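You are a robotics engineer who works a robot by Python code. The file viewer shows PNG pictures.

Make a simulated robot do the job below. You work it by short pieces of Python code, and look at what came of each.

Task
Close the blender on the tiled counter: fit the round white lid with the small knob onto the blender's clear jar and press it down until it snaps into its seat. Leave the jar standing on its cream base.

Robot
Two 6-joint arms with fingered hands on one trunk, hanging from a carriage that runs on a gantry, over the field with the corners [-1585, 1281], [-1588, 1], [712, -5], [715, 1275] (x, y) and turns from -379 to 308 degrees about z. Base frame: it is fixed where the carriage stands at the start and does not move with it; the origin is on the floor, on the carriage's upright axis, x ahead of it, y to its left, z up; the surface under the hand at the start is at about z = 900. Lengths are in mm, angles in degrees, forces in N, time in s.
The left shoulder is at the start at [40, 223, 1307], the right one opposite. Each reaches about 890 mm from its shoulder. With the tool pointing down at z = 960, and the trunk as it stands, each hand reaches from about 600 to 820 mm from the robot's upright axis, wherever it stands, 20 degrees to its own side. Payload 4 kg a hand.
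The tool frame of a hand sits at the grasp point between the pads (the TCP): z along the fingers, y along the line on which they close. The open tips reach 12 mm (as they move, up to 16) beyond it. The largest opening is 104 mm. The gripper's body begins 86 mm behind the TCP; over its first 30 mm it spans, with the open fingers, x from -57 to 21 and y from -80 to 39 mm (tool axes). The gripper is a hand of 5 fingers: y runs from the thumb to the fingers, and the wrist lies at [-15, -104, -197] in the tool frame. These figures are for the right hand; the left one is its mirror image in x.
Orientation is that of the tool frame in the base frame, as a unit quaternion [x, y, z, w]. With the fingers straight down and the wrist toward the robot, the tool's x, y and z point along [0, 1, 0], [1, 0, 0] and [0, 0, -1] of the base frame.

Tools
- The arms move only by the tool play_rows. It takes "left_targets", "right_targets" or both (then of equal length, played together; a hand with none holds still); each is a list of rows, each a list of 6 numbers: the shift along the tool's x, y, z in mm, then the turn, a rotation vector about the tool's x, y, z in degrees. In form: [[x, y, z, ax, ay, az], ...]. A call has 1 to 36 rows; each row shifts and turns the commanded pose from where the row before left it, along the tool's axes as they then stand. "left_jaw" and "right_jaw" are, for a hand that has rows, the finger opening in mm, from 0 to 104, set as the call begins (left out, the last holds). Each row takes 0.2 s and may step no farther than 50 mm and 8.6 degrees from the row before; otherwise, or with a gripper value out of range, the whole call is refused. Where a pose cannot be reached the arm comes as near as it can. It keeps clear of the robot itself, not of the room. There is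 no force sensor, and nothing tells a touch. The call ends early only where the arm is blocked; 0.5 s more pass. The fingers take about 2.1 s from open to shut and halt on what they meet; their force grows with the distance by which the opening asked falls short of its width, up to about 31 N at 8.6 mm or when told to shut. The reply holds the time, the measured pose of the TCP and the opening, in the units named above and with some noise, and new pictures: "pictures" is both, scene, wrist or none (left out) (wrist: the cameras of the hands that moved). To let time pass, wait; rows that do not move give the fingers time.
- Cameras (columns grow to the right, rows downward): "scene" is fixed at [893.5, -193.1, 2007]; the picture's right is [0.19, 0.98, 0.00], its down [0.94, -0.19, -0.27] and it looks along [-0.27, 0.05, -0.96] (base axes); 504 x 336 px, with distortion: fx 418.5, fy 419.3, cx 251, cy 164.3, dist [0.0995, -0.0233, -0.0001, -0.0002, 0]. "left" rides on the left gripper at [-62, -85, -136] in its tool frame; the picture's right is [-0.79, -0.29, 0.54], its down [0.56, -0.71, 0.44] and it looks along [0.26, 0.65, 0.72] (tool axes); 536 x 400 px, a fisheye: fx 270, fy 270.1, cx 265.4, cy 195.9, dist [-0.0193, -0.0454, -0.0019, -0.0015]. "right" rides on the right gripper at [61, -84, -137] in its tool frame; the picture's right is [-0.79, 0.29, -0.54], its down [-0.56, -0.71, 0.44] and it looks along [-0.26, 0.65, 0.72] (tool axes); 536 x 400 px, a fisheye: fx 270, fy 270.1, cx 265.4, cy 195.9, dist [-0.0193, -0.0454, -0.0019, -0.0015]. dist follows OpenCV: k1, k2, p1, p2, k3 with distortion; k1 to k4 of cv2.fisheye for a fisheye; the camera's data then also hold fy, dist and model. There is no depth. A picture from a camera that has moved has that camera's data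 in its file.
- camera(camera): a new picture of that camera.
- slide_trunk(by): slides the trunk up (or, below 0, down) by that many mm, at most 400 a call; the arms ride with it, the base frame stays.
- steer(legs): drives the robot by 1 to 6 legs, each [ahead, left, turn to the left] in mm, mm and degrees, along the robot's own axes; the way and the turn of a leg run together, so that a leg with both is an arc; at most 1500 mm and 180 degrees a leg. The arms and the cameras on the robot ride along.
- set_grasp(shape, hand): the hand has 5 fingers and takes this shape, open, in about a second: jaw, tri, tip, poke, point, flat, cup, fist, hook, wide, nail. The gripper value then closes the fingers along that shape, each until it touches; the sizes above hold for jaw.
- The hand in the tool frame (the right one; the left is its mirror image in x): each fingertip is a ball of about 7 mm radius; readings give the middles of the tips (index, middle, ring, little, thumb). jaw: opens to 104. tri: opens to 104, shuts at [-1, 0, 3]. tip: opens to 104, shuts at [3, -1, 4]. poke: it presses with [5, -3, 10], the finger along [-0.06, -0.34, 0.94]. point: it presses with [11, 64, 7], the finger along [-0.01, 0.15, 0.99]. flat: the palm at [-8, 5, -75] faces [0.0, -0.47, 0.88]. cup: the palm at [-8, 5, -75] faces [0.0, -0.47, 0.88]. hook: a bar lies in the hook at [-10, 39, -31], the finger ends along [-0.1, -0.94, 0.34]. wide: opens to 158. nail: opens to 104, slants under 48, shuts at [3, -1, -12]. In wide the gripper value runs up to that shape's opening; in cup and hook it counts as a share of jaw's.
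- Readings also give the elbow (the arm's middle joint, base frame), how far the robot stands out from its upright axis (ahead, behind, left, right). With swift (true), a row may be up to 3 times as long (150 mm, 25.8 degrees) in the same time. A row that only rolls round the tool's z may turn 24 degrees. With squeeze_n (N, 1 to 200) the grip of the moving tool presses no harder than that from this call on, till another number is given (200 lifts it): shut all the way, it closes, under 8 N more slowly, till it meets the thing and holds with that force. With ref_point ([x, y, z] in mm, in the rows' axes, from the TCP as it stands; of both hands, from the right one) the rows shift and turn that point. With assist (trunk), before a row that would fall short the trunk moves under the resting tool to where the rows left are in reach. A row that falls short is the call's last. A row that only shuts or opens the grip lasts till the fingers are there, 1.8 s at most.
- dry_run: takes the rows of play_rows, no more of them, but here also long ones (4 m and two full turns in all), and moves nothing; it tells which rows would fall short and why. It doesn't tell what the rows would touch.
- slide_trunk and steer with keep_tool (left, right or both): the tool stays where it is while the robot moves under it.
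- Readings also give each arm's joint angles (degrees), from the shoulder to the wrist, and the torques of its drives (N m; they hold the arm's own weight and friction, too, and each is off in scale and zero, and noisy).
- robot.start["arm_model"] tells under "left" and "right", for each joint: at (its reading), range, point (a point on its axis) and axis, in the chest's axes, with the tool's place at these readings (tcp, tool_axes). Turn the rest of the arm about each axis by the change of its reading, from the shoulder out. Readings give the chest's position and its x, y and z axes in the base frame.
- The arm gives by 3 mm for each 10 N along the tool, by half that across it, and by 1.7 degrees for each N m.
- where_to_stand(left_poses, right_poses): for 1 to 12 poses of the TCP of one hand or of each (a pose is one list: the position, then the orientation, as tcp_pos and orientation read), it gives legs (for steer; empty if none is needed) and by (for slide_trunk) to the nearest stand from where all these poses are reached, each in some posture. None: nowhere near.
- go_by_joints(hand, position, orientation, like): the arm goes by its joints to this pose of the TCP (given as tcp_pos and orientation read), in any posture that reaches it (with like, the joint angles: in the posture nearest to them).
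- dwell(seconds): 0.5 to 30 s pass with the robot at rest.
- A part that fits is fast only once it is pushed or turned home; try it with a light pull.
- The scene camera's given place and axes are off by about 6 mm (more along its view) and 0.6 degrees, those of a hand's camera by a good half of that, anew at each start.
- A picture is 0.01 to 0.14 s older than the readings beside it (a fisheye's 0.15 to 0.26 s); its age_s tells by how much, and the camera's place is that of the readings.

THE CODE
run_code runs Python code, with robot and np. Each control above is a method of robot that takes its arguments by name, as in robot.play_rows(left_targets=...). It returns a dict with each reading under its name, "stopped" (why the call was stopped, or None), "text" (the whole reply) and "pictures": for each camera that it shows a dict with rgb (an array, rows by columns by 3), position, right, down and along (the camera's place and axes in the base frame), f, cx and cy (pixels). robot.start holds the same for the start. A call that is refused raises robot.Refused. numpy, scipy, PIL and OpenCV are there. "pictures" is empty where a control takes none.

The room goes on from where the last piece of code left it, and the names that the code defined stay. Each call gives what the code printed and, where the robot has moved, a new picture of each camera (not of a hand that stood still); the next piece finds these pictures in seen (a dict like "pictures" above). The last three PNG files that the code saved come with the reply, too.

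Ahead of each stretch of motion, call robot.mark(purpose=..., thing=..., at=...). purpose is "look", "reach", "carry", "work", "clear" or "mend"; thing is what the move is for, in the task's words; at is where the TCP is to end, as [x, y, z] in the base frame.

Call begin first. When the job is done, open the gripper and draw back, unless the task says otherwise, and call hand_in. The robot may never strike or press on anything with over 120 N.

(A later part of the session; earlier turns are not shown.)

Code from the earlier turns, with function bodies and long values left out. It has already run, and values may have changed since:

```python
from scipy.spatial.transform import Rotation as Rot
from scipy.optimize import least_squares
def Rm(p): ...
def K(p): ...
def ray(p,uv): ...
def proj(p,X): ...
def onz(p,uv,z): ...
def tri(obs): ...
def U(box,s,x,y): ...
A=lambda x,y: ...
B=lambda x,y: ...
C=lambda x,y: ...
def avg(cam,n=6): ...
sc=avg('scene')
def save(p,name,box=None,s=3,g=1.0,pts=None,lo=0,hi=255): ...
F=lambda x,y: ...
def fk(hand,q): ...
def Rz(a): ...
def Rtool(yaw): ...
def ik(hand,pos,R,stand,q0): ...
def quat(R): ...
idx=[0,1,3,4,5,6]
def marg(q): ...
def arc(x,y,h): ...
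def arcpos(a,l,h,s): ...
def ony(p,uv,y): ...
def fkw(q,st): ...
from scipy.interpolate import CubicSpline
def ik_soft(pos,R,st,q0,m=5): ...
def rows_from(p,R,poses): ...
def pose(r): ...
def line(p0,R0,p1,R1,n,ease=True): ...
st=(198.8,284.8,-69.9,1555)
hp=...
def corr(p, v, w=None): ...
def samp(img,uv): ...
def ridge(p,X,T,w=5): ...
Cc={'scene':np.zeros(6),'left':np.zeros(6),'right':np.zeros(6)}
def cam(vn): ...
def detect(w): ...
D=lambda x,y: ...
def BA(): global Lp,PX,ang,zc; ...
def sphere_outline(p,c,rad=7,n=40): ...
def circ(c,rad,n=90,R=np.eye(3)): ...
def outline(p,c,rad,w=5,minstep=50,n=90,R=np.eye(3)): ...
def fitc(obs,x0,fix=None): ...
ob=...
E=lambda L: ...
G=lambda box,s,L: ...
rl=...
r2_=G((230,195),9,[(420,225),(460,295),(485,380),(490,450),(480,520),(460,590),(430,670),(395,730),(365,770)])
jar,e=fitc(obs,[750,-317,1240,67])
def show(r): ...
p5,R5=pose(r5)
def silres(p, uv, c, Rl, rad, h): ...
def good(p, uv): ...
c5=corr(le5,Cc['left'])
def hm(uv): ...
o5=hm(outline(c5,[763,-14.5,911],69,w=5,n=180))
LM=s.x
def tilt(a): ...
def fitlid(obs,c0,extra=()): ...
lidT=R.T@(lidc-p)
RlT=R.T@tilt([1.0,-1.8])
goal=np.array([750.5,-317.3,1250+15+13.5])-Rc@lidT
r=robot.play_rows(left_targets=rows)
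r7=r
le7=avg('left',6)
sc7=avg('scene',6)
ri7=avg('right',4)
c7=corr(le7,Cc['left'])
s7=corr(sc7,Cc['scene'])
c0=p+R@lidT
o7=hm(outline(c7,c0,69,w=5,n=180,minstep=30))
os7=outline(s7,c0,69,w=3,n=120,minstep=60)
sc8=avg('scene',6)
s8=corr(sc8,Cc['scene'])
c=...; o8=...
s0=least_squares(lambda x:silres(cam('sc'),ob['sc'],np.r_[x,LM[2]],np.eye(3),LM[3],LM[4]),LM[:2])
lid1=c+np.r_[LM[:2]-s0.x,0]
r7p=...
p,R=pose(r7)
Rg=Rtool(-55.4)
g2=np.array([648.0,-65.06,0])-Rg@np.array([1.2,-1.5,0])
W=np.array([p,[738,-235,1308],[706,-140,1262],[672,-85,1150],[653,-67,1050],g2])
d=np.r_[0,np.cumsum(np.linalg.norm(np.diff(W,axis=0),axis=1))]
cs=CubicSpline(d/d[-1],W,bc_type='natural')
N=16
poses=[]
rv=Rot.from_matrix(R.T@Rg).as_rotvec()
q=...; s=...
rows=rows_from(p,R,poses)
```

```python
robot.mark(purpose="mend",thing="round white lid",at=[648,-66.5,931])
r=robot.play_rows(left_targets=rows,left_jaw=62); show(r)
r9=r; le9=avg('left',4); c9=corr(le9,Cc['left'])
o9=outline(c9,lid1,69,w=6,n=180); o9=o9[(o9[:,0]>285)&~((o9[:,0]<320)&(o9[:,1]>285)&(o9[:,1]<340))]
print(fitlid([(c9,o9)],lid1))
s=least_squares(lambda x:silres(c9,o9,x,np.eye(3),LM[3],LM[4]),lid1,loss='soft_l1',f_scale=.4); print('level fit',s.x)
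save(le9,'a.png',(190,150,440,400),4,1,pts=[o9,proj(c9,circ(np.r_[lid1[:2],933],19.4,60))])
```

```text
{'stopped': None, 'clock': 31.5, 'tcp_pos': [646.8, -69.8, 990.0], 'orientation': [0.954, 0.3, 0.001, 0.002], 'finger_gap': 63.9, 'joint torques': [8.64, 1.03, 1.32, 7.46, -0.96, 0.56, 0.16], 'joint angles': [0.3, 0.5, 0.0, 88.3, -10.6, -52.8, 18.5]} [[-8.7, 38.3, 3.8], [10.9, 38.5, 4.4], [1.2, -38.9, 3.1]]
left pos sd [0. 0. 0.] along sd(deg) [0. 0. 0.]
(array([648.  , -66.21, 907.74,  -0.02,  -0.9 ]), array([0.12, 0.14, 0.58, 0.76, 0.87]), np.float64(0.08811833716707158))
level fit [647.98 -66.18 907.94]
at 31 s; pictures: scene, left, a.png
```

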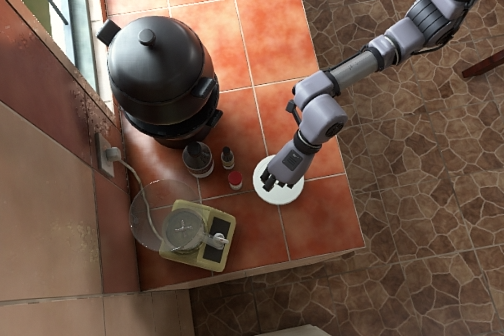

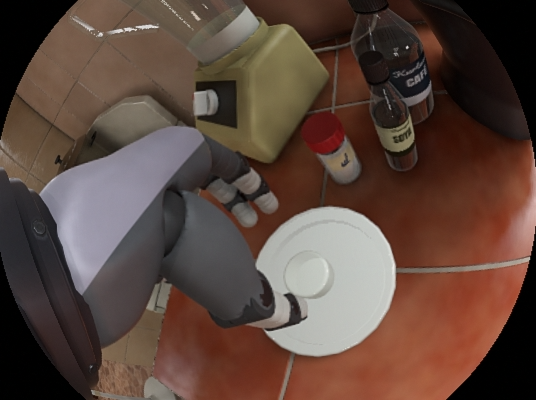

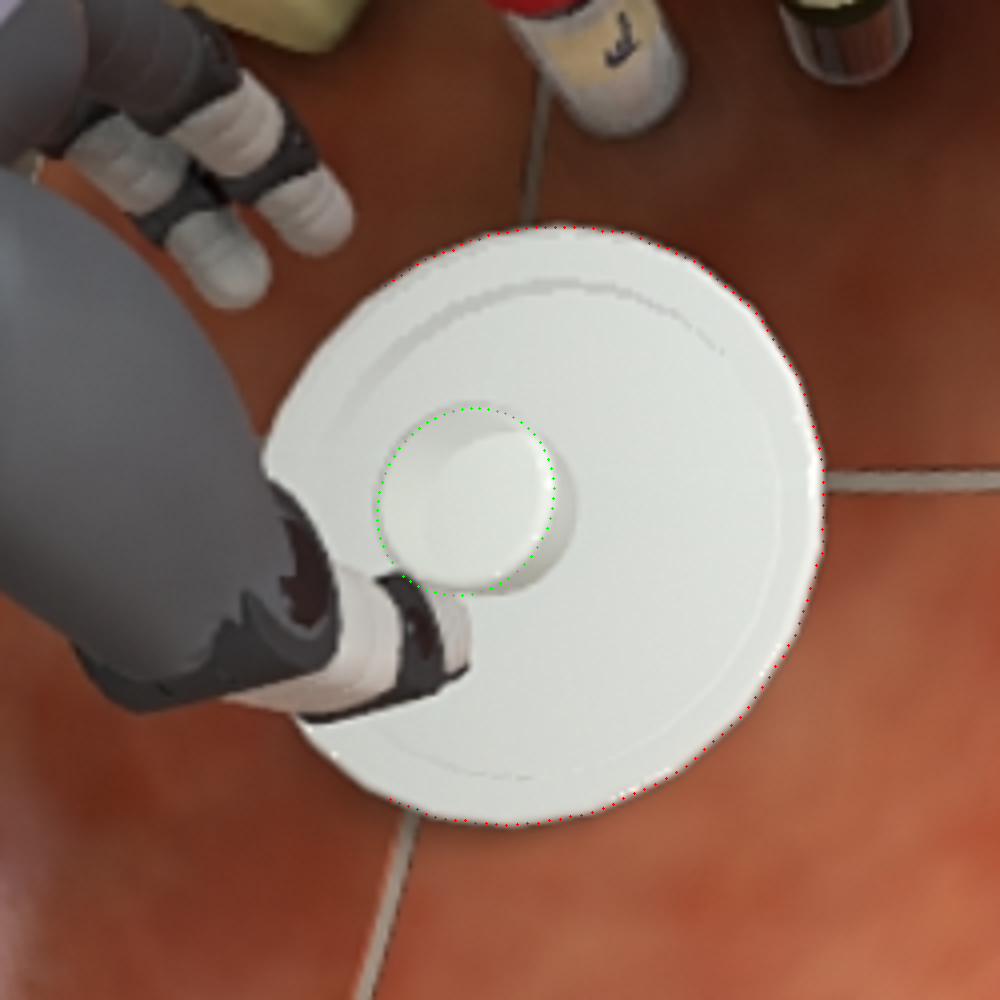

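```python
p,R=pose(r9); Rg=Rtool(-55.2)
g=np.array([648.0,-66.2,0])-Rg@np.array([1.3,-.5,0]); g[2]=931; print(g)
robot.mark(purpose="mend",thing="round white lid",at=[float(v) for v in g])
poses=[((p*.3+g*.7)*[1,1,0]+[0,0,978],Rg),(g+[0,0,28],Rg),(g+[0,0,12],Rg),(g+[0,0,3.5],Rg),(g,Rg)]
r=robot.play_rows(left_targets=rows_from(p,R,poses)); show(r)
r10=r; le10=avg('left',4); c10=corr(le10,Cc['left'])
o10=hm(outline(c10,[648,-66.2,908.5],69,w=6,n=180))
x,sd,e=fitlid([(c10,o10)],[648,-66.2,908.5]); p,R=pose(r10); print(x,e,'in tool',R.T@(x[:3]-p))
x5=fitlid([(c5,o5)],LM[:3])[0]; print('first grasp in tool',R5.T@(x5[:3]-p5))
save(le10,'a.png',(170,130,420,380),4,1,pts=[o10])
```

```text
[647.22 -67.35 931.  ]
{'stopped': None, 'clock': 32.8, 'tcp_pos': [647.0, -65.6, 930.2], 'orientation': [0.955, 0.298, -0.002, 0.0], 'finger_gap': 64.0, 'joint torques': [8.59, 1.29, 1.19, 6.82, -0.91, 0.57, 0.16], 'joint angles': [1.9, 0.8, 0.0, 75.2, -11.9, -41.8, 21.3]} [[-8.7, 38.3, 3.8], [10.9, 38.5, 4.4], [1.2, -38.9, 3.1]]
left pos sd [0. 0. 0.] along sd(deg) [0. 0. 0.]
[647.44 -63.51 907.44  -0.41  -0.3 ] 0.09983901739924991 in tool [ 1.64 -1.44 22.76]
first grasp in tool [-0.74 -3.56 21.69]
at 33 s; pictures: scene, left, a.png
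```

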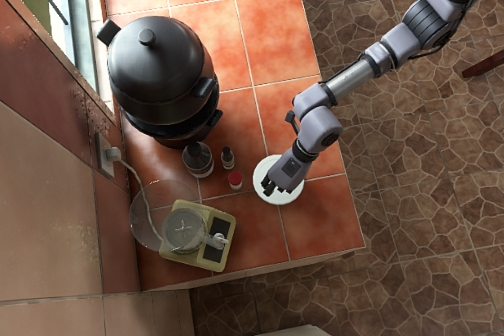

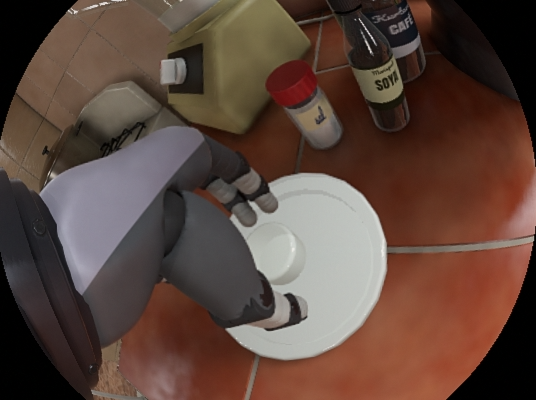

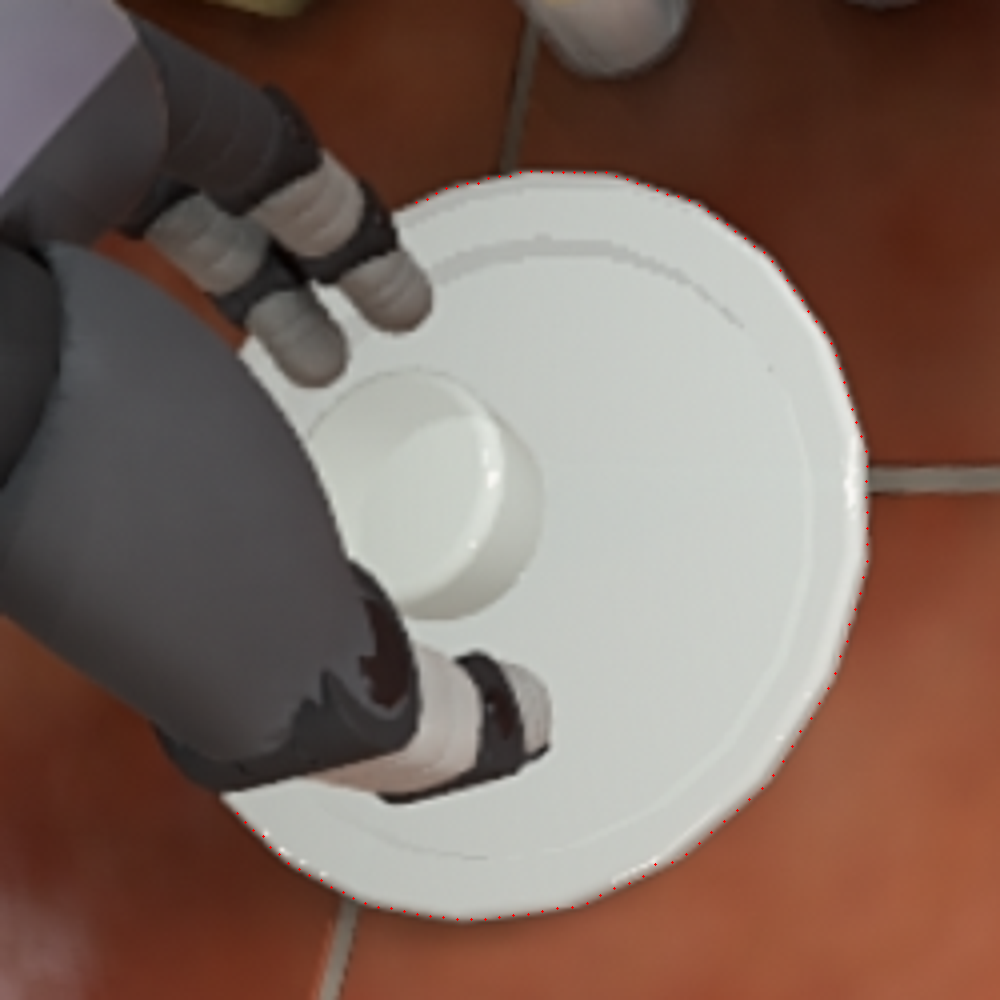

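```python
r=robot.play_rows(left_targets=[[0,0,.8,0,0,0]]+[[0]*6]*7,left_jaw=0,squeeze_n=10); show(r)
def inhand(r,n=3,name=None):
    im=avg('left',n); c=corr(im,Cc['left']); p,R=pose(r); c0=p+R@np.array([1.3,-1.3,22.])
    o=hm(outline(c,c0,69,w=7,n=180,minstep=30,R=R)); x,sd,e=fitlid([(c,o)],c0)
    t=np.array(r['left_fingertips'])[[0,1,4]]; T=R.T@(x[:3]-p)
    print('lid',x,'n',len(o),'res %.2f'%e,'in tool',T,'normal in tool',R.T@tilt(x[3:])[:,2]*57.3,'tip radii',np.hypot(t[:,0]-T[0],t[:,1]-T[1]))
    if name: save(im,name,(170,130,420,380),4,1,pts=[o])
    return im,c,o,x
r11=r; h11=inhand(r,name='a.png')
```

```text
{'stopped': None, 'clock': 35.5, 'tcp_pos': [646.8, -65.3, 930.0], 'orientation': [0.955, 0.298, -0.002, 0.0], 'finger_gap': 28.1, 'joint torques': [8.09, 1.44, 1.45, 5.85, -0.63, 0.41, 0.11], 'joint angles': [1.8, 0.8, 0.0, 75.3, -12.0, -41.7, 21.4]} [[-7.4, 14.7, 4.5], [9.9, 13.9, 4.0], [0.6, -31.2, 3.3]]
left pos sd [0. 0. 0.] along sd(deg) [0. 0. 0.]
lid [643.8  -58.95 908.3    0.12  -1.2 ] n 60 res 0.14 in tool [ 1.22 -6.9  21.7 ] normal in tool [ -1.27  -0.65 -57.28] tip radii [23.26 22.54 24.31]
at 35 s; pictures: scene, left, a.png
```

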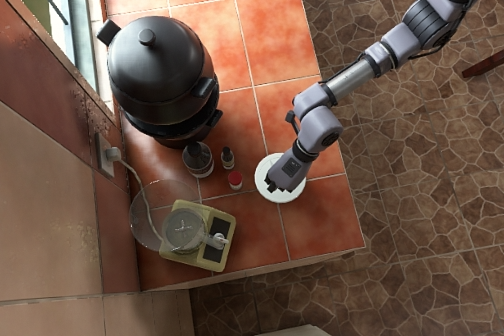

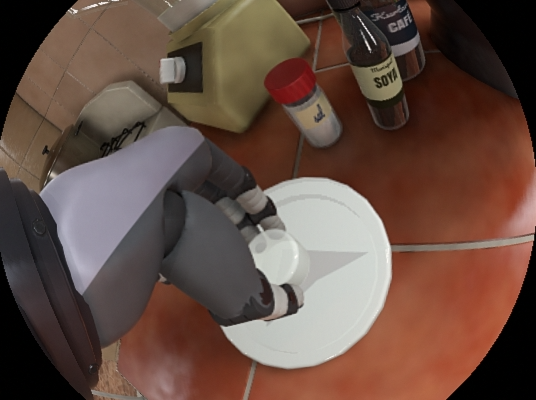

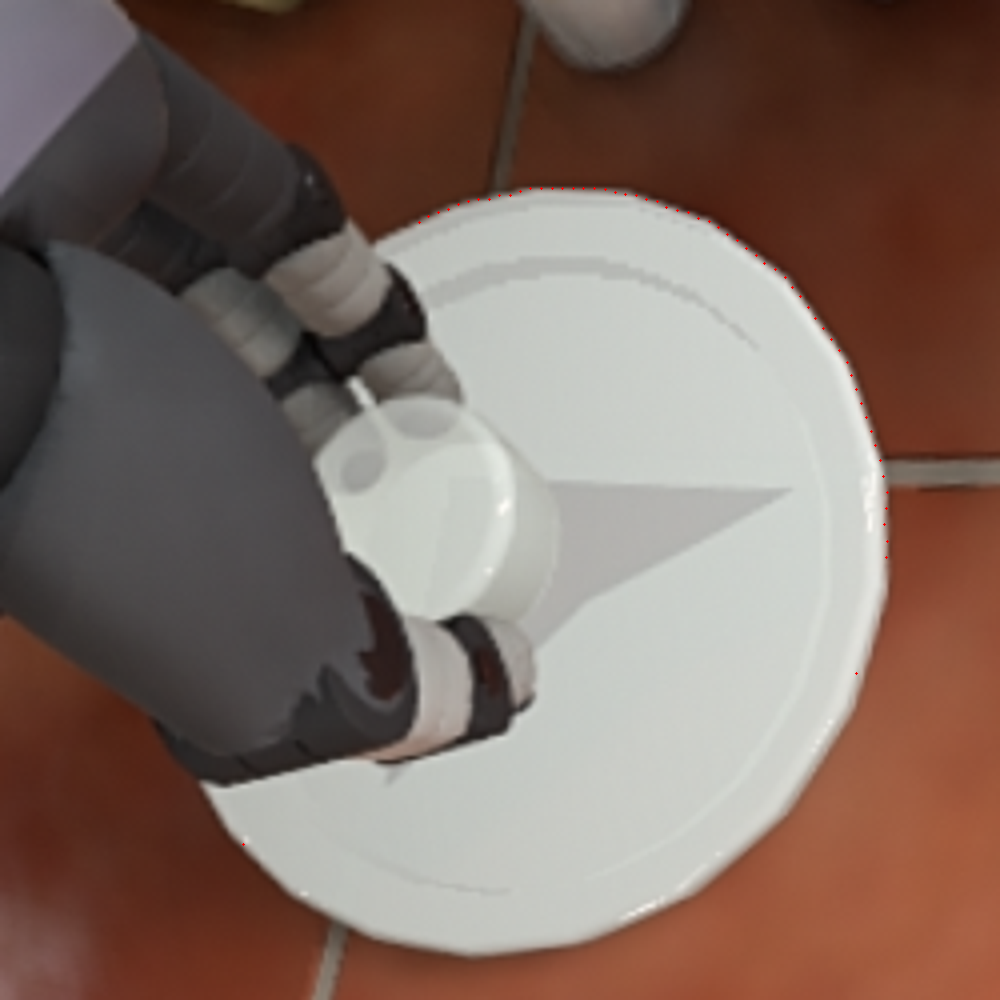

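```python
robot.mark(purpose="mend",thing="round white lid",at=[647,-65.5,946])
r=robot.play_rows(left_targets=[[0,0,-4,0,0,0],[0,0,-6,0,0,0],[0,0,-6,0,0,0]]); show(r); h12=inhand(r,name='a.png'); r12=r
r=robot.dwell(seconds=3); show(r); h13=inhand(r,name='b.png'); r13=r
```

```text
{'stopped': None, 'clock': 36.5, 'tcp_pos': [647.3, -65.9, 945.3], 'orientation': [0.955, 0.298, -0.002, -0.001], 'finger_gap': 27.3, 'joint torques': [8.44, 2.29, 1.18, 7.02, -0.84, 0.59, 0.12], 'joint angles': [1.2, 0.8, 0.0, 78.9, -11.2, -44.8, 20.5]} [[-7.4, 14.7, 4.5], [9.9, 13.9, 4.0], [-0.7, -29.8, 2.0]]
left pos sd [0. 0. 0.] along sd(deg) [0. 0. 0.]
lid [644.18 -59.19 923.26   0.52  -0.95] n 63 res 0.14 in tool [ 1.31 -7.22 22.05] normal in tool [ -1.26  -0.29 -57.29] tip radii [23.59 22.8  22.67]
{'stopped': None, 'clock': 39.5, 'tcp_pos': [647.5, -66.0, 945.2], 'orientation': [0.955, 0.298, -0.002, 0.0], 'finger_gap': 27.3, 'joint torques': [9.37, 1.77, 1.39, 7.13, -0.9, 0.66, 0.15], 'joint angles': [1.2, 0.8, 0.0, 78.9, -11.2, -44.7, 20.4]} [[-7.4, 14.7, 4.5], [9.9, 13.9, 4.0], [-0.7, -29.8, 2.0]]
left pos sd [0. 0. 0.] along sd(deg) [0. 0. 0.]
lid [644.3  -59.28 923.24   0.48  -0.9 ] n 63 res 0.14 in tool [ 1.27 -7.32 21.96] normal in tool [ -1.23  -0.19 -57.29] tip radii [23.67 22.91 22.56]
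at 40 s; pictures: scene, left, a.png, b.png
```

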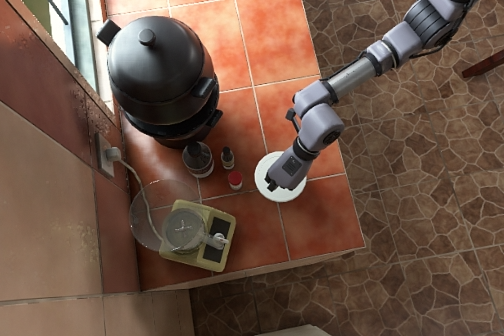

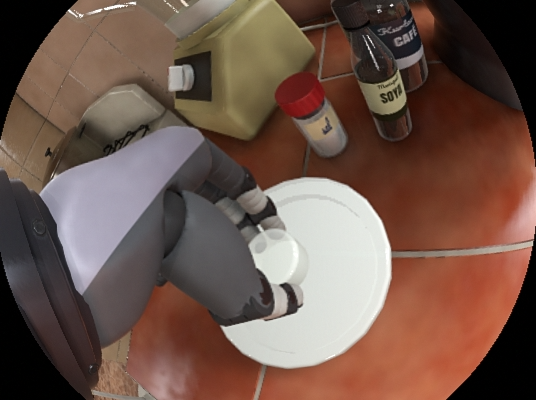

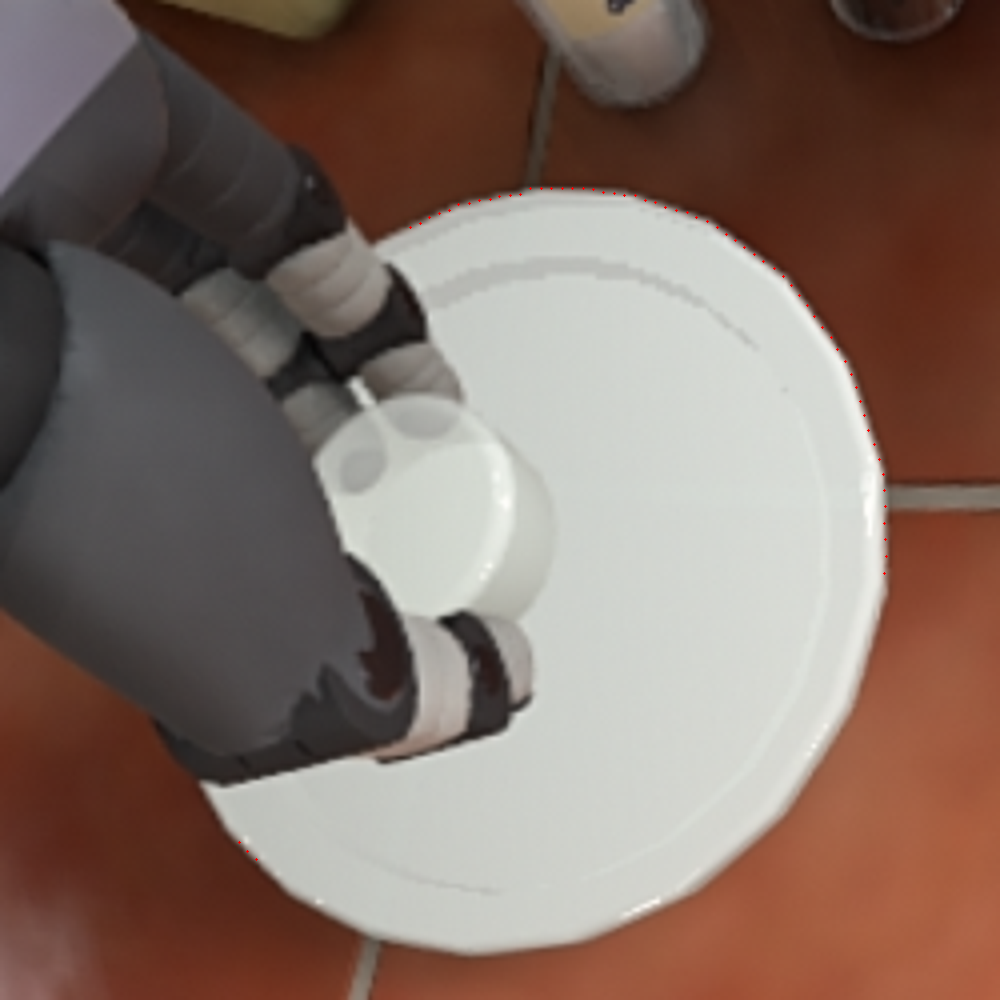

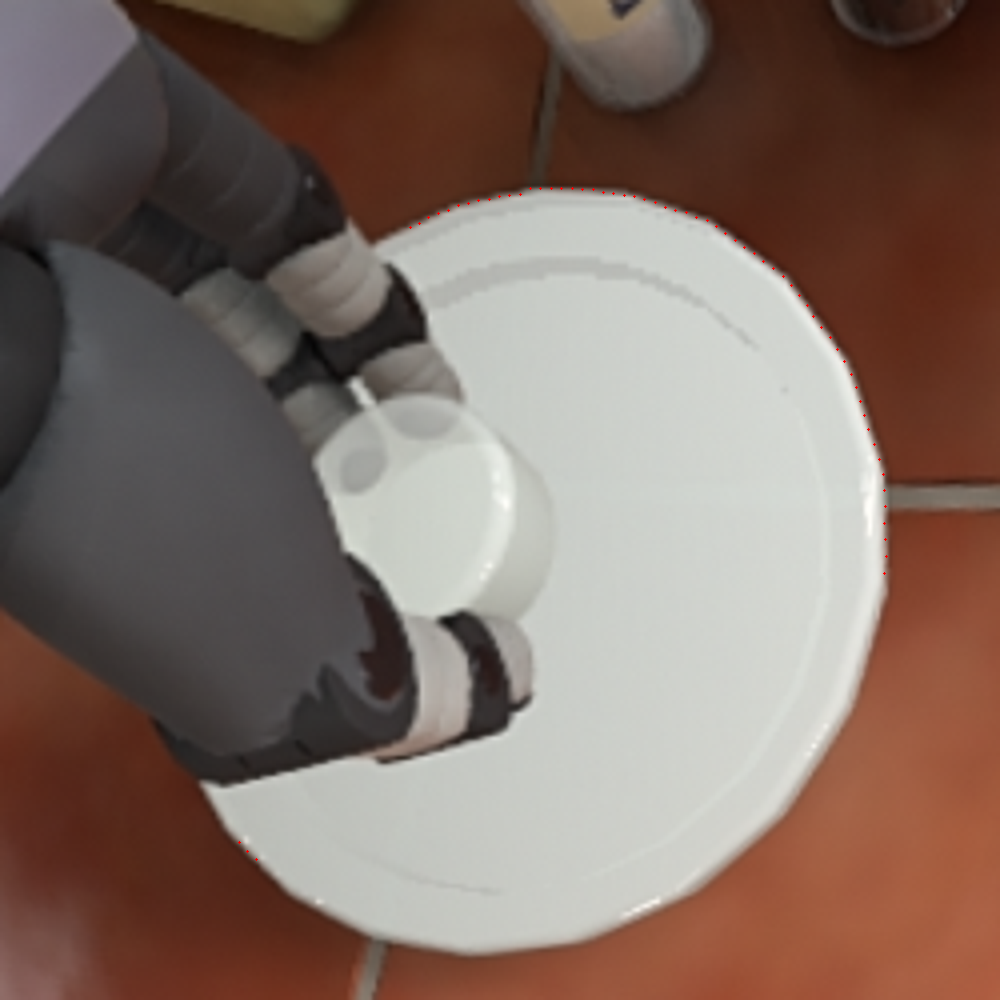

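```python
def lidfit(im,r,T0,name=None,minstep=30):
    c=corr(im,Cc['left']); p,R=pose(r); c0=p+R@np.array(T0)
    for it in range(2):
        o=hm(outline(c,c0,69,w=5,n=180,minstep=minstep,R=R)); x,sd,e=fitlid([(c,o)],c0); c0=x[:3]
    T=R.T@(x[:3]-p); print('lid',x,'n',len(o),'res %.2f'%e,'in tool',T,'normal in tool',R.T@tilt(x[3:])[:,2]*57.3)
    if name: save(im,name,(170,130,420,400),4,1,pts=[o])
    return x,T,o
xa,Ta,oa=lidfit(h11[0],r11,[1.3,-7,22]); xb,Tb,ob_=lidfit(h12[0],r12,[1.3,-7,22]); xc,Tc,oc=lidfit(h13[0],r13,[1.3,-7,22])
print('10:',); lidfit(le10,r10,[1.6,-1.4,22.7])
p,R=pose(r13); lidT=Tc
Rc=Rtool(-55.2)
goal=np.array([750.0,-316.9,1250.3+15+13.5])-Rc@lidT; print(goal)
W=np.array([p,[650,-64,1030],[668,-70,1140],[698,-105,1245],[722,-175,1308],[742,-260,1317],goal])
d=np.r_[0,np.cumsum(np.linalg.norm(np.diff(W,axis=0),axis=1))]; cs=CubicSpline(d/d[-1],W,bc_type='natural')
N=28; q=np.array(r13['left_joint angles']); poses=[]; rv=Rot.from_matrix(R.T@Rc).as_rotvec()
for i in range(1,N+1):
    s=i/N; s=.2*s+.8*(3*s*s-2*s**3); pos=cs(s); Ri=R@Rot.from_rotvec(rv*min(1,1.5*s)).as_matrix(); poses.append((pos,Ri))
    q,err,el,wr=ik('left',pos,Ri,st,q); L=pos+Ri@lidT
    gap=np.hypot(L[0]-750,L[1]+317)-65-69
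    print(np.round(pos),np.round(q),round(err,1),'gap to jar %.0f, bottom over rim %.0f'%(gap,L[2]-13.5-1250))
rows=rows_from(p,R,poses); print(np.linalg.norm(np.array(rows)[:,:3],axis=1).max())
```

```text
lid [643.42 -58.16 909.07  -0.44  -0.42] n 118 res 0.12 in tool [ 1.37 -7.77 20.94] normal in tool [ -0.32  -0.67 -57.3 ]
lid [643.92 -58.54 923.65  -0.16  -0.06] n 118 res 0.11 in tool [ 1.48 -7.91 21.67] normal in tool [ -0.14  -0.34 -57.3 ]
lid [644.06 -58.69 923.6   -0.16  -0.11] n 118 res 0.11 in tool [ 1.42 -7.94 21.61] normal in tool [ -0.22  -0.26 -57.3 ]
10:
lid [647.44 -63.51 907.48  -0.45  -0.38] n 116 res 0.12 in tool [ 1.64 -1.44 22.71] normal in tool [ -0.28  -0.66 -57.3 ]
[ 753.37 -324.23 1300.41]
[648. -66. 951.] [  1.   1.   0.  80. -11. -46.  20.] 0.0 gap to jar 145, bottom over rim -334
[648. -66. 960.] [  1.   1.   0.  83. -11. -48.  20.] 0.0 gap to jar 146, bottom over rim -325
[648. -65. 972.] [  0.   1.   0.  85. -10. -50.  19.] 0.0 gap to jar 146, bottom over rim -313
[648. -65. 986.] [ -0.   1.   0.  88. -10. -53.  18.] 0.0 gap to jar 146, bottom over rim -299
[ 648.  -64. 1003.] [ -0.   1.   0.  92.  -9. -56.  18.] 0.0 gap to jar 146, bottom over rim -282
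[ 649.  -64. 1023.] [ -0.   1.   0.  96.  -9. -60.  17.] 0.0 gap to jar 146, bottom over rim -263
[ 651.  -64. 1044.] [ -0.   2.   0.  99.  -8. -63.  16.] 0.0 gap to jar 146, bottom over rim -241
[ 654.  -64. 1066.] [  1.   2.   0. 103.  -7. -68.  16.] 0.0 gap to jar 144, bottom over rim -219
[ 658.  -65. 1091.] [  2.   3.   0. 106.  -7. -72.  16.] 0.0 gap to jar 142, bottom over rim -194
[ 663.  -67. 1116.] [  3.   4.   0. 109.  -6. -77.  15.] 0.0 gap to jar 139, bottom over rim -169
[ 668.  -70. 1142.] [  6.   5.   0. 111.  -4. -81.  15.] 0.0 gap to jar 134, bottom over rim -143
[ 675.  -75. 1168.] [  8.   6.   0. 113.  -3. -86.  15.] 0.0 gap to jar 127, bottom over rim -117
[ 683.  -82. 1194.] [ 12.   7.   0. 114.  -2. -90.  15.] 0.0 gap to jar 119, bottom over rim -91
[ 690.  -92. 1220.] [ 16.   8.   0. 113.  -1. -94.  15.] 0.0 gap to jar 107, bottom over rim -65
[ 698. -104. 1244.] [ 20.   9.   0. 112.  -0. -97.  14.] 0.0 gap to jar 93, bottom over rim -41
[ 705. -120. 1266.] [ 25.   8.   0. 109.  -1. -99.  13.] 0.0 gap to jar 76, bottom over rim -19
[ 712. -139. 1285.] [  30.    8.    0.  106.   -1. -100.   12.] 0.0 gap to jar 56, bottom over rim 0
[ 718. -161. 1301.] [ 35.   7.   0. 101.  -2. -99.  12.] 0.0 gap to jar 34, bottom over rim 16
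[ 724. -183. 1311.] [ 39.   6.   0.  95.  -3. -98.  11.] 0.0 gap to jar 10, bottom over rim 26
[ 730. -206. 1317.] [ 43.   5.   0.  89.  -4. -96.  11.] 0.0 gap to jar -14, bottom over rim 32
[ 735. -229. 1319.] [ 46.   4.   0.  82.  -5. -93.  11.] 0.0 gap to jar -37, bottom over rim 34
[ 740. -250. 1318.] [ 49.   4.   0.  76.  -5. -89.  11.] 0.0 gap to jar -59, bottom over rim 33
[ 744. -269. 1316.] [ 52.   3.   0.  70.  -6. -86.  11.] 0.0 gap to jar -78, bottom over rim 30
[ 747. -285. 1312.] [ 55.   2.   0.  64.  -7. -82.  12.] 0.0 gap to jar -94, bottom over rim 27
[ 749. -299. 1308.] [ 57.   2.   0.  58.  -7. -79.  12.] 0.0 gap to jar -109, bottom over rim 23
[ 751. -310. 1305.] [ 59.   2.   0.  53.  -7. -76.  13.] 0.0 gap to jar -120, bottom over rim 20
[ 752. -319. 1302.] [ 61.   2.   0.  49.  -8. -74.  13.] 0.0 gap to jar -128, bottom over rim 17
[ 753. -324. 1300.] [ 62.   1.   0.  46.  -8. -72.  14.] 0.0 gap to jar -134, bottom over rim 15
28.397696131660123
at 40 s; pictures: none, as the robot has not moved
```

```python
robot.mark(purpose="carry",thing="round white lid",at=[float(v) for v in goal])
r=robot.play_rows(left_targets=rows); show(r)
r14=r; le14=avg('left',5); sc14=avg('scene',5)
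c14=corr(le14,Cc['left']); s14=corr(sc14,Cc['scene'])
if r['left_finger_gap']>15:
    x14,T14,o14=lidfit(le14,r14,Tc)
    os14=outline(s14,x14[:3],69,w=3,n=120,minstep=50)
    save(sc14,'a.png',(105,150,245,280),8,1,pts=[os14,proj(s14,circ(jar[:3],jar[3])),proj(s14,circ(x14[:3],LM[3]))])
    save(le14,'b.png',(190,140,440,400),4,1,pts=[o14,proj(c14,circ([750,-316.9,1250.3],64.8))])
```

```text
{'stopped': None, 'clock': 45.4, 'tcp_pos': [752.8, -325.0, 1299.4], 'orientation': [0.955, 0.298, 0.001, 0.0], 'finger_gap': 25.9, 'joint torques': [23.39, 0.99, 0.92, 7.45, -0.96, 0.71, 0.19], 'joint angles': [62.2, 1.4, 0.0, 45.6, -7.9, -71.9, 13.6]} [[-7.4, 14.7, 4.5], [9.9, 13.9, 4.0], [-0.7, -29.8, 2.0]]
left pos sd [0. 0. 0.] along sd(deg) [0. 0. 0.]
scene pos sd [0. 0. 0.] along sd(deg) [0. 0. 0.]
lid [ 748.82 -318.19 1278.49    0.27   -0.88] n 118 res 0.11 in tool [ 0.56 -7.88 20.9 ] normal in tool [ -0.76  -0.25 -57.29]
at 45 s; pictures: scene, left, a.png, b.png
```

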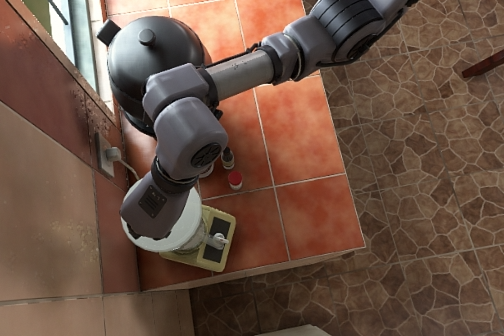

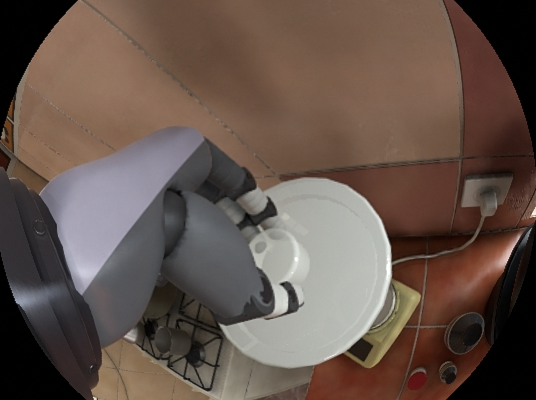

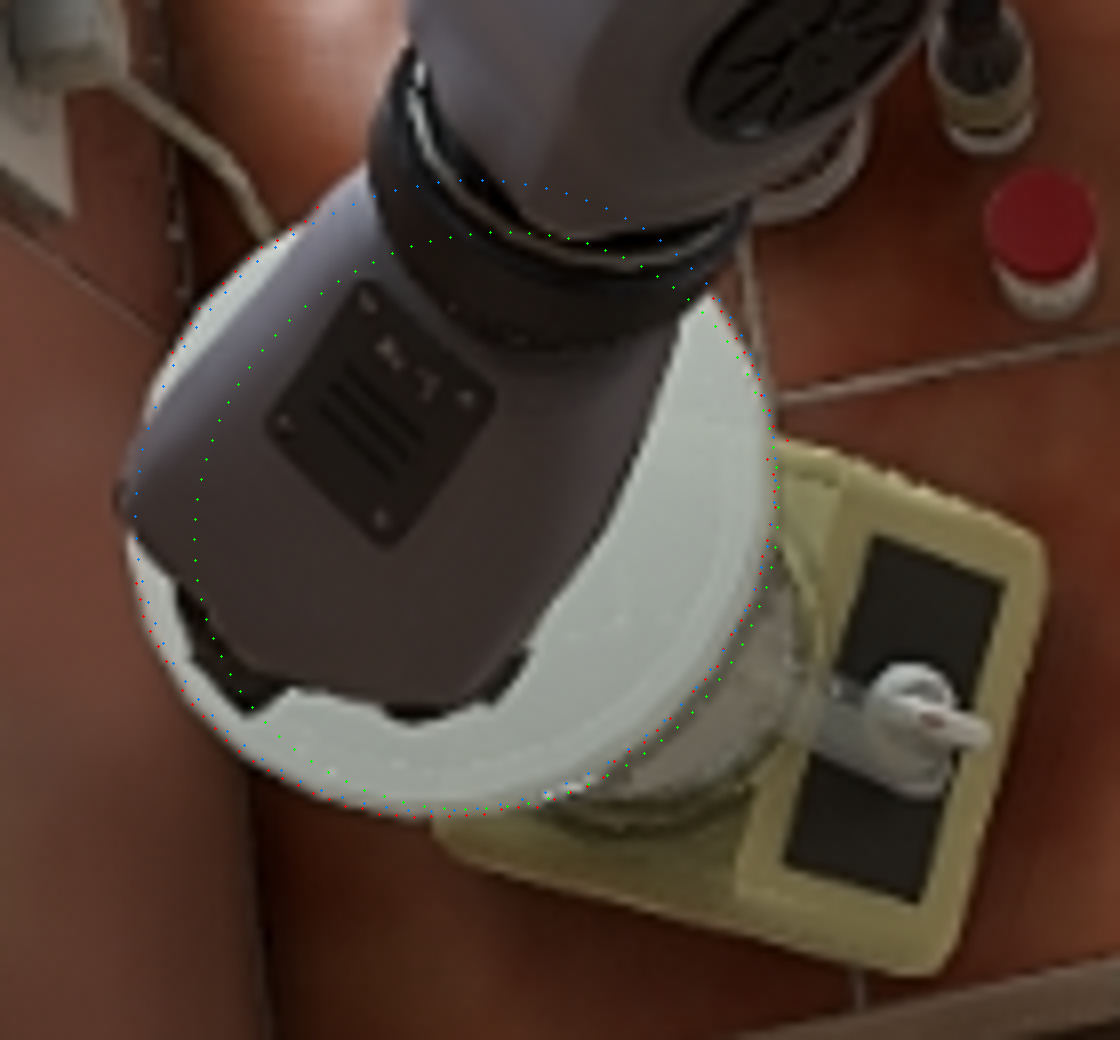

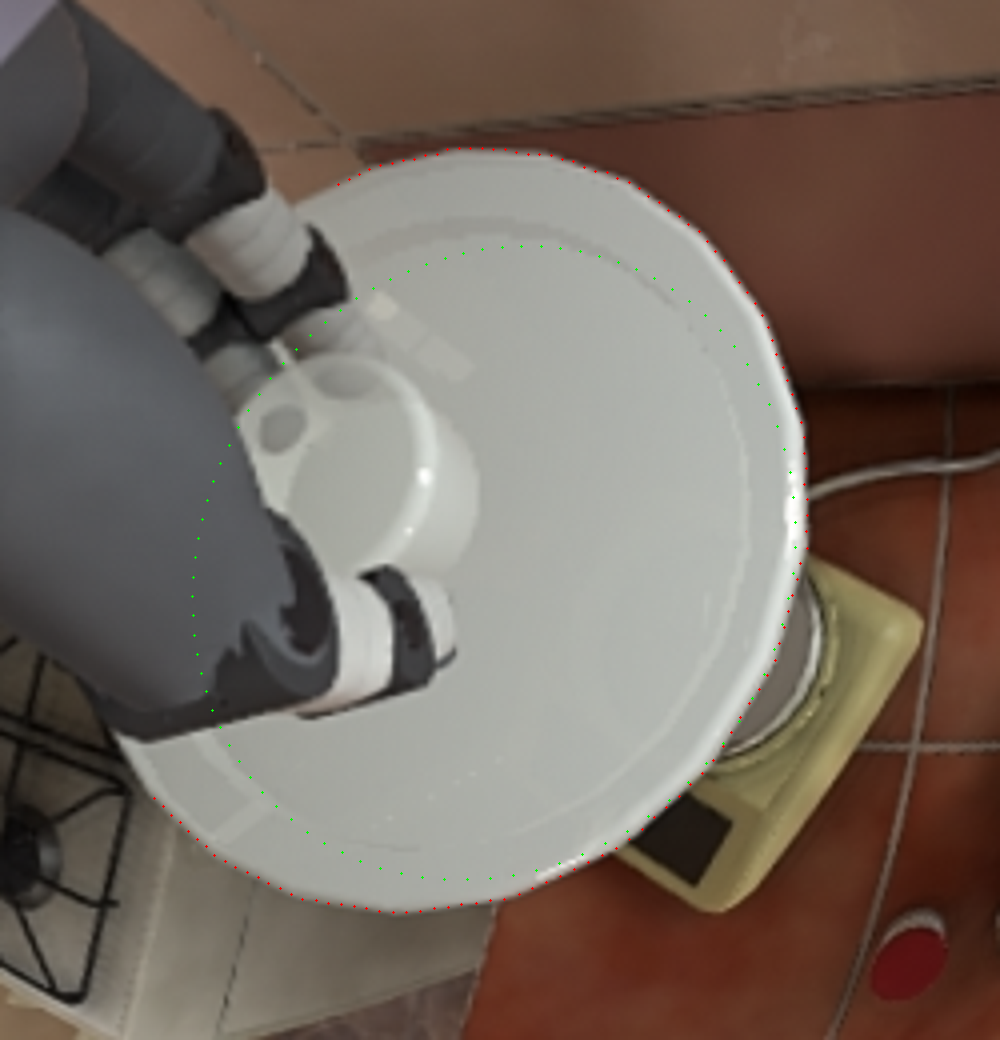

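```python
def scenelid(s,x):
    o=outline(s,x[:3],69,w=3,n=120,minstep=50)
    q=least_squares(lambda v:silres(s,o,np.r_[v,x[2]],tilt(x[3:]),LM[3],LM[4]),x[:2],loss='cauchy',f_scale=.3); return q.x,len(o),np.median(abs(q.fun))
print('scene',scenelid(s14,x14),'rim in scene 750.6 -317.0')
sx=scenelid(s14,x14)[0]
dxy=.5*(np.array([749.8,-316.7])-x14[:2])+.5*(np.array([750.6,-317.0])-sx); print(dxy)
assert np.linalg.norm(dxy)<4
p,R=pose(r14); Rn=tilt([.2,-.5]).T@R; L=x14[:3]; T=R.T@(L-p)
def lp(c): return (np.array(c)-Rn@T,Rn)
tgt=np.r_[L[:2]+dxy,1266]
robot.mark(purpose="carry",thing="round white lid",at=[float(v) for v in lp(tgt)[0]])
r=robot.play_rows(left_targets=rows_from(p,R,[lp(tgt+[0,0,8]),lp(tgt+[0,0,3]),lp(tgt)])); show(r)
r15=r; le15=avg('left',4); sc15=avg('scene',4); s15=corr(sc15,Cc['scene'])
x15,T15,o15=lidfit(le15,r15,T14,name='a.png'); print('scene',scenelid(s15,x15))
```

```text
scene (array([ 749.38, -319.06]), 80, np.float64(0.1532390703327851)) rim in scene 750.6 -317.0
[1.1  1.78]
{'stopped': None, 'clock': 46.3, 'tcp_pos': [754.6, -324.6, 1288.0], 'orientation': [0.955, 0.298, -0.003, -0.002], 'finger_gap': 26.0, 'joint torques': [24.17, 1.07, 1.1, 7.63, -0.92, 0.71, 0.19], 'joint angles': [61.6, 1.7, 0.0, 44.9, -7.3, -70.6, 13.7]} [[-7.4, 14.7, 4.5], [9.9, 13.9, 4.0], [0.9, -32.5, 2.3]]
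left pos sd [0. 0. 0.] along sd(deg) [0. 0. 0.]
scene pos sd [0. 0. 0.] along sd(deg) [0. 0. 0.]
lid [ 750.32 -315.7  1265.72   -0.07    0.33] n 117 res 0.12 in tool [ 1.65 -9.63 22.33] normal in tool [  0.06  -0.19 -57.3 ]
scene (array([ 750.98, -317.34]), 74, np.float64(0.15498016328382724))
at 46 s; pictures: scene, left, a.png
```

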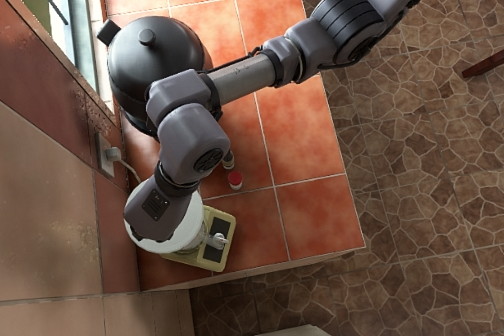

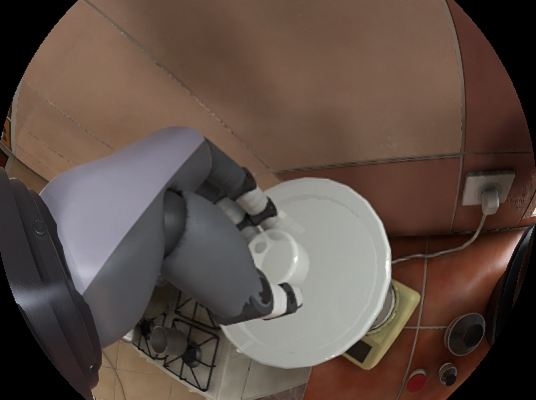

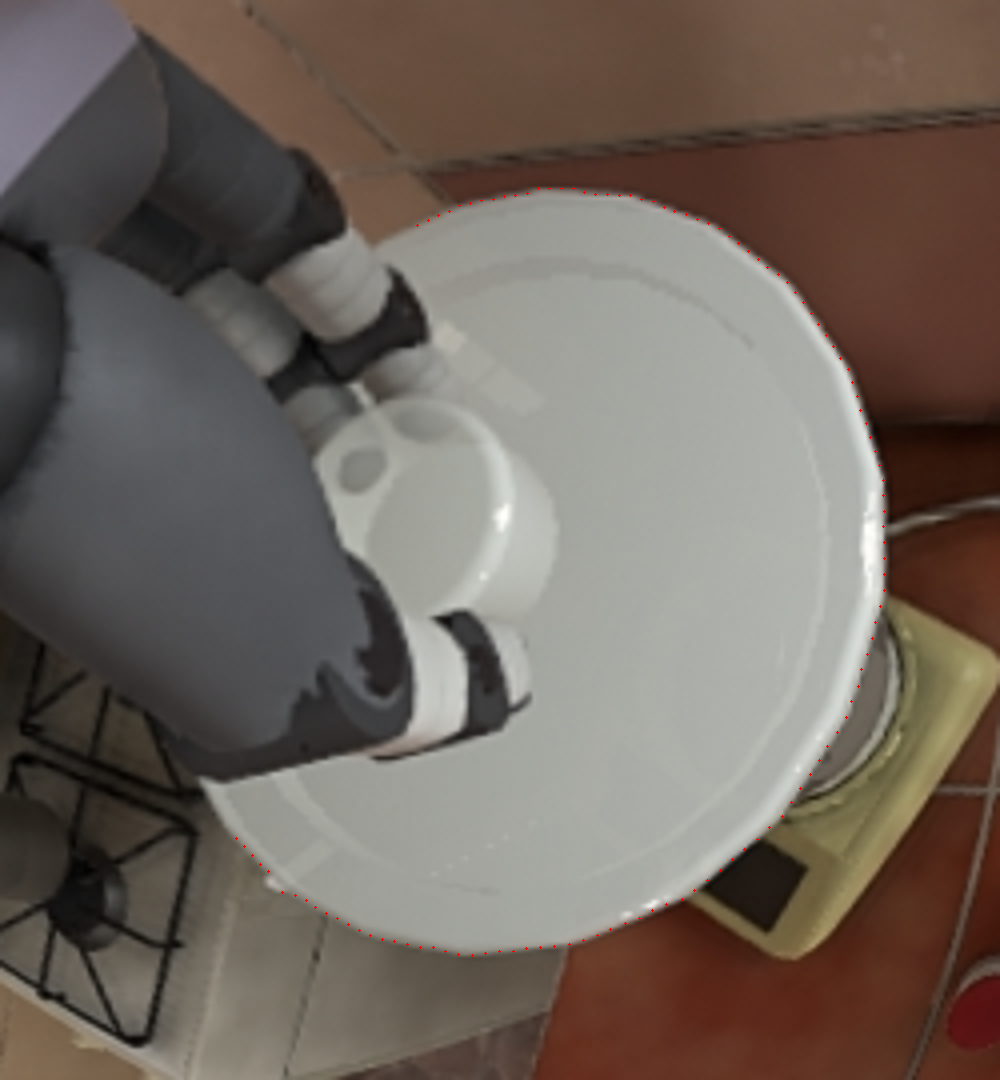

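```python
def jac(q):
    p0=fk('left',q)[0]; J=[]
    for i in idx:
        q2=np.array(q,float); q2[i]+=.01; J.append((fk('left',q2)[0]-p0)/np.radians(.01)/1000)
    return np.array(J)
tq0=(np.array(r15['left_joint torques'])+np.array(r14['left_joint torques']))/2
def force(r):
    J=jac(r['left_joint angles']); dt=(np.array(r['left_joint torques'])-tq0)[idx]; w=1/np.array([1,1,.6,.2,.2,.15])
    Fv=np.linalg.lstsq(J*w[:,None],-dt*w,rcond=None)[0]
    print('force on hand (base)',Rz(st[2])@Fv,'per joint z',-dt[[0,2,4]]/J[[0,2,4],2])
robot.mark(purpose="carry",thing="round white lid",at=[754.4,-324.8,1275])
r=robot.play_rows(left_targets=[[-.2,.1,3,0,0,0],[-.1,.1,4,0,0,0],[0,0,3.5,0,0,0],[0,0,2.5,0,0,0]]); show(r); force(r)
r16=r; le16=avg('left',4); sc16=avg('scene',4); s16=corr(sc16,Cc['scene'])
x16,T16,o16=lidfit(le16,r16,T14,name='a.png'); print('scene',scenelid(s16,x16))
```

```text
{'stopped': None, 'clock': 47.5, 'tcp_pos': [753.8, -323.6, 1274.6], 'orientation': [0.955, 0.298, -0.003, -0.002], 'finger_gap': 26.8, 'joint torques': [23.09, 1.29, 1.27, 7.22, -0.88, 0.61, 0.17], 'joint angles': [60.8, 1.7, 0.0, 44.0, -7.4, -68.9, 13.9]} [[-7.4, 14.7, 4.5], [9.9, 13.9, 4.0], [0.6, -31.2, 3.0]]
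force on hand (base) [-0.14 -0.06  0.92] per joint z [0.96 0.78 0.96]
left pos sd [0. 0. 0.] along sd(deg) [0. 0. 0.]
scene pos sd [0. 0. 0.] along sd(deg) [0. 0. 0.]
lid [ 751.4  -317.74 1253.57   -0.12    0.66] n 117 res 0.11 in tool [ 1.45 -6.07 21.05] normal in tool [  0.35  -0.04 -57.3 ]
scene (array([ 750.96, -317.54]), 86, np.float64(0.13767228108715812))
at 48 s; pictures: scene, left, a.png
```

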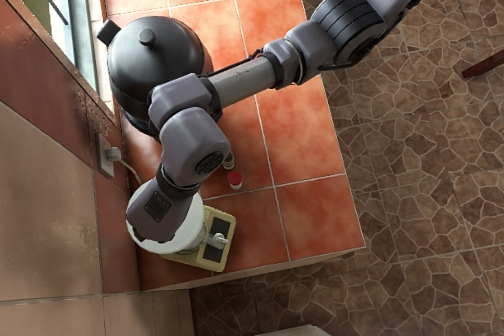

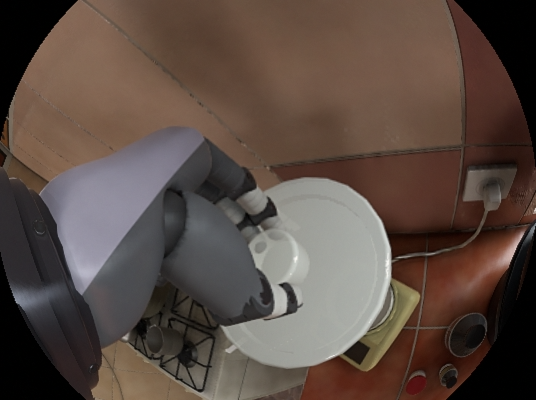

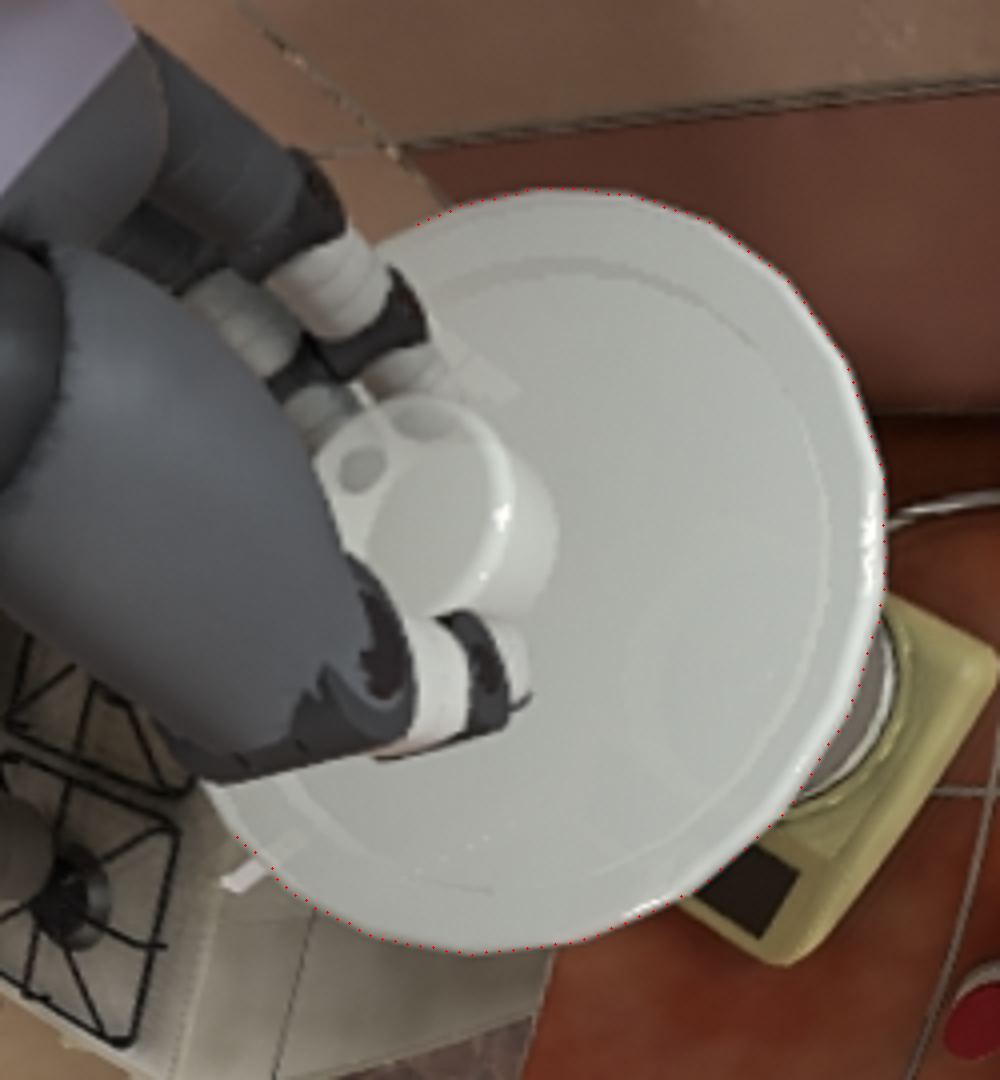

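```python
robot.mark(purpose="work",thing="round white lid",at=[754,-324.5,1268])
r=robot.play_rows(left_targets=[[0,0,2,0,0,0]]*4); show(r); force(r)
r17=r; le17=avg('left',4); sc17=avg('scene',4); s17=corr(sc17,Cc['scene'])
x17,T17,o17=lidfit(le17,r17,T14,name='a.png'); print('scene',scenelid(s17,x17))
```

```text
{'stopped': None, 'clock': 48.6, 'tcp_pos': [753.9, -325.9, 1273.3], 'orientation': [0.955, 0.297, -0.003, 0.001], 'finger_gap': 27.7, 'joint torques': [16.48, 1.36, 1.19, 3.17, -0.12, 0.01, 0.06], 'joint angles': [60.7, 1.7, 0.0, 43.7, -7.5, -68.4, 14.1]} [[-6.4, 13.2, 3.6], [10.2, 12.7, 3.8], [-0.3, -32.3, 2.9]]
force on hand (base) [-1.45  2.23 11.52] per joint z [10.1  10.67  6.71]
left pos sd [0. 0. 0.] along sd(deg) [0. 0. 0.]
scene pos sd [0. 0. 0.] along sd(deg) [0. 0. 0.]
lid [ 750.94 -316.97 1251.04   -0.42    0.04] n 117 res 0.13 in tool [ 2.76 -9.04 22.24] normal in tool [ -0.09  -0.32 -57.3 ]
scene (array([ 751.02, -318.31]), 73, np.float64(0.19555780449267834))
at 49 s; pictures: scene, a.png
```

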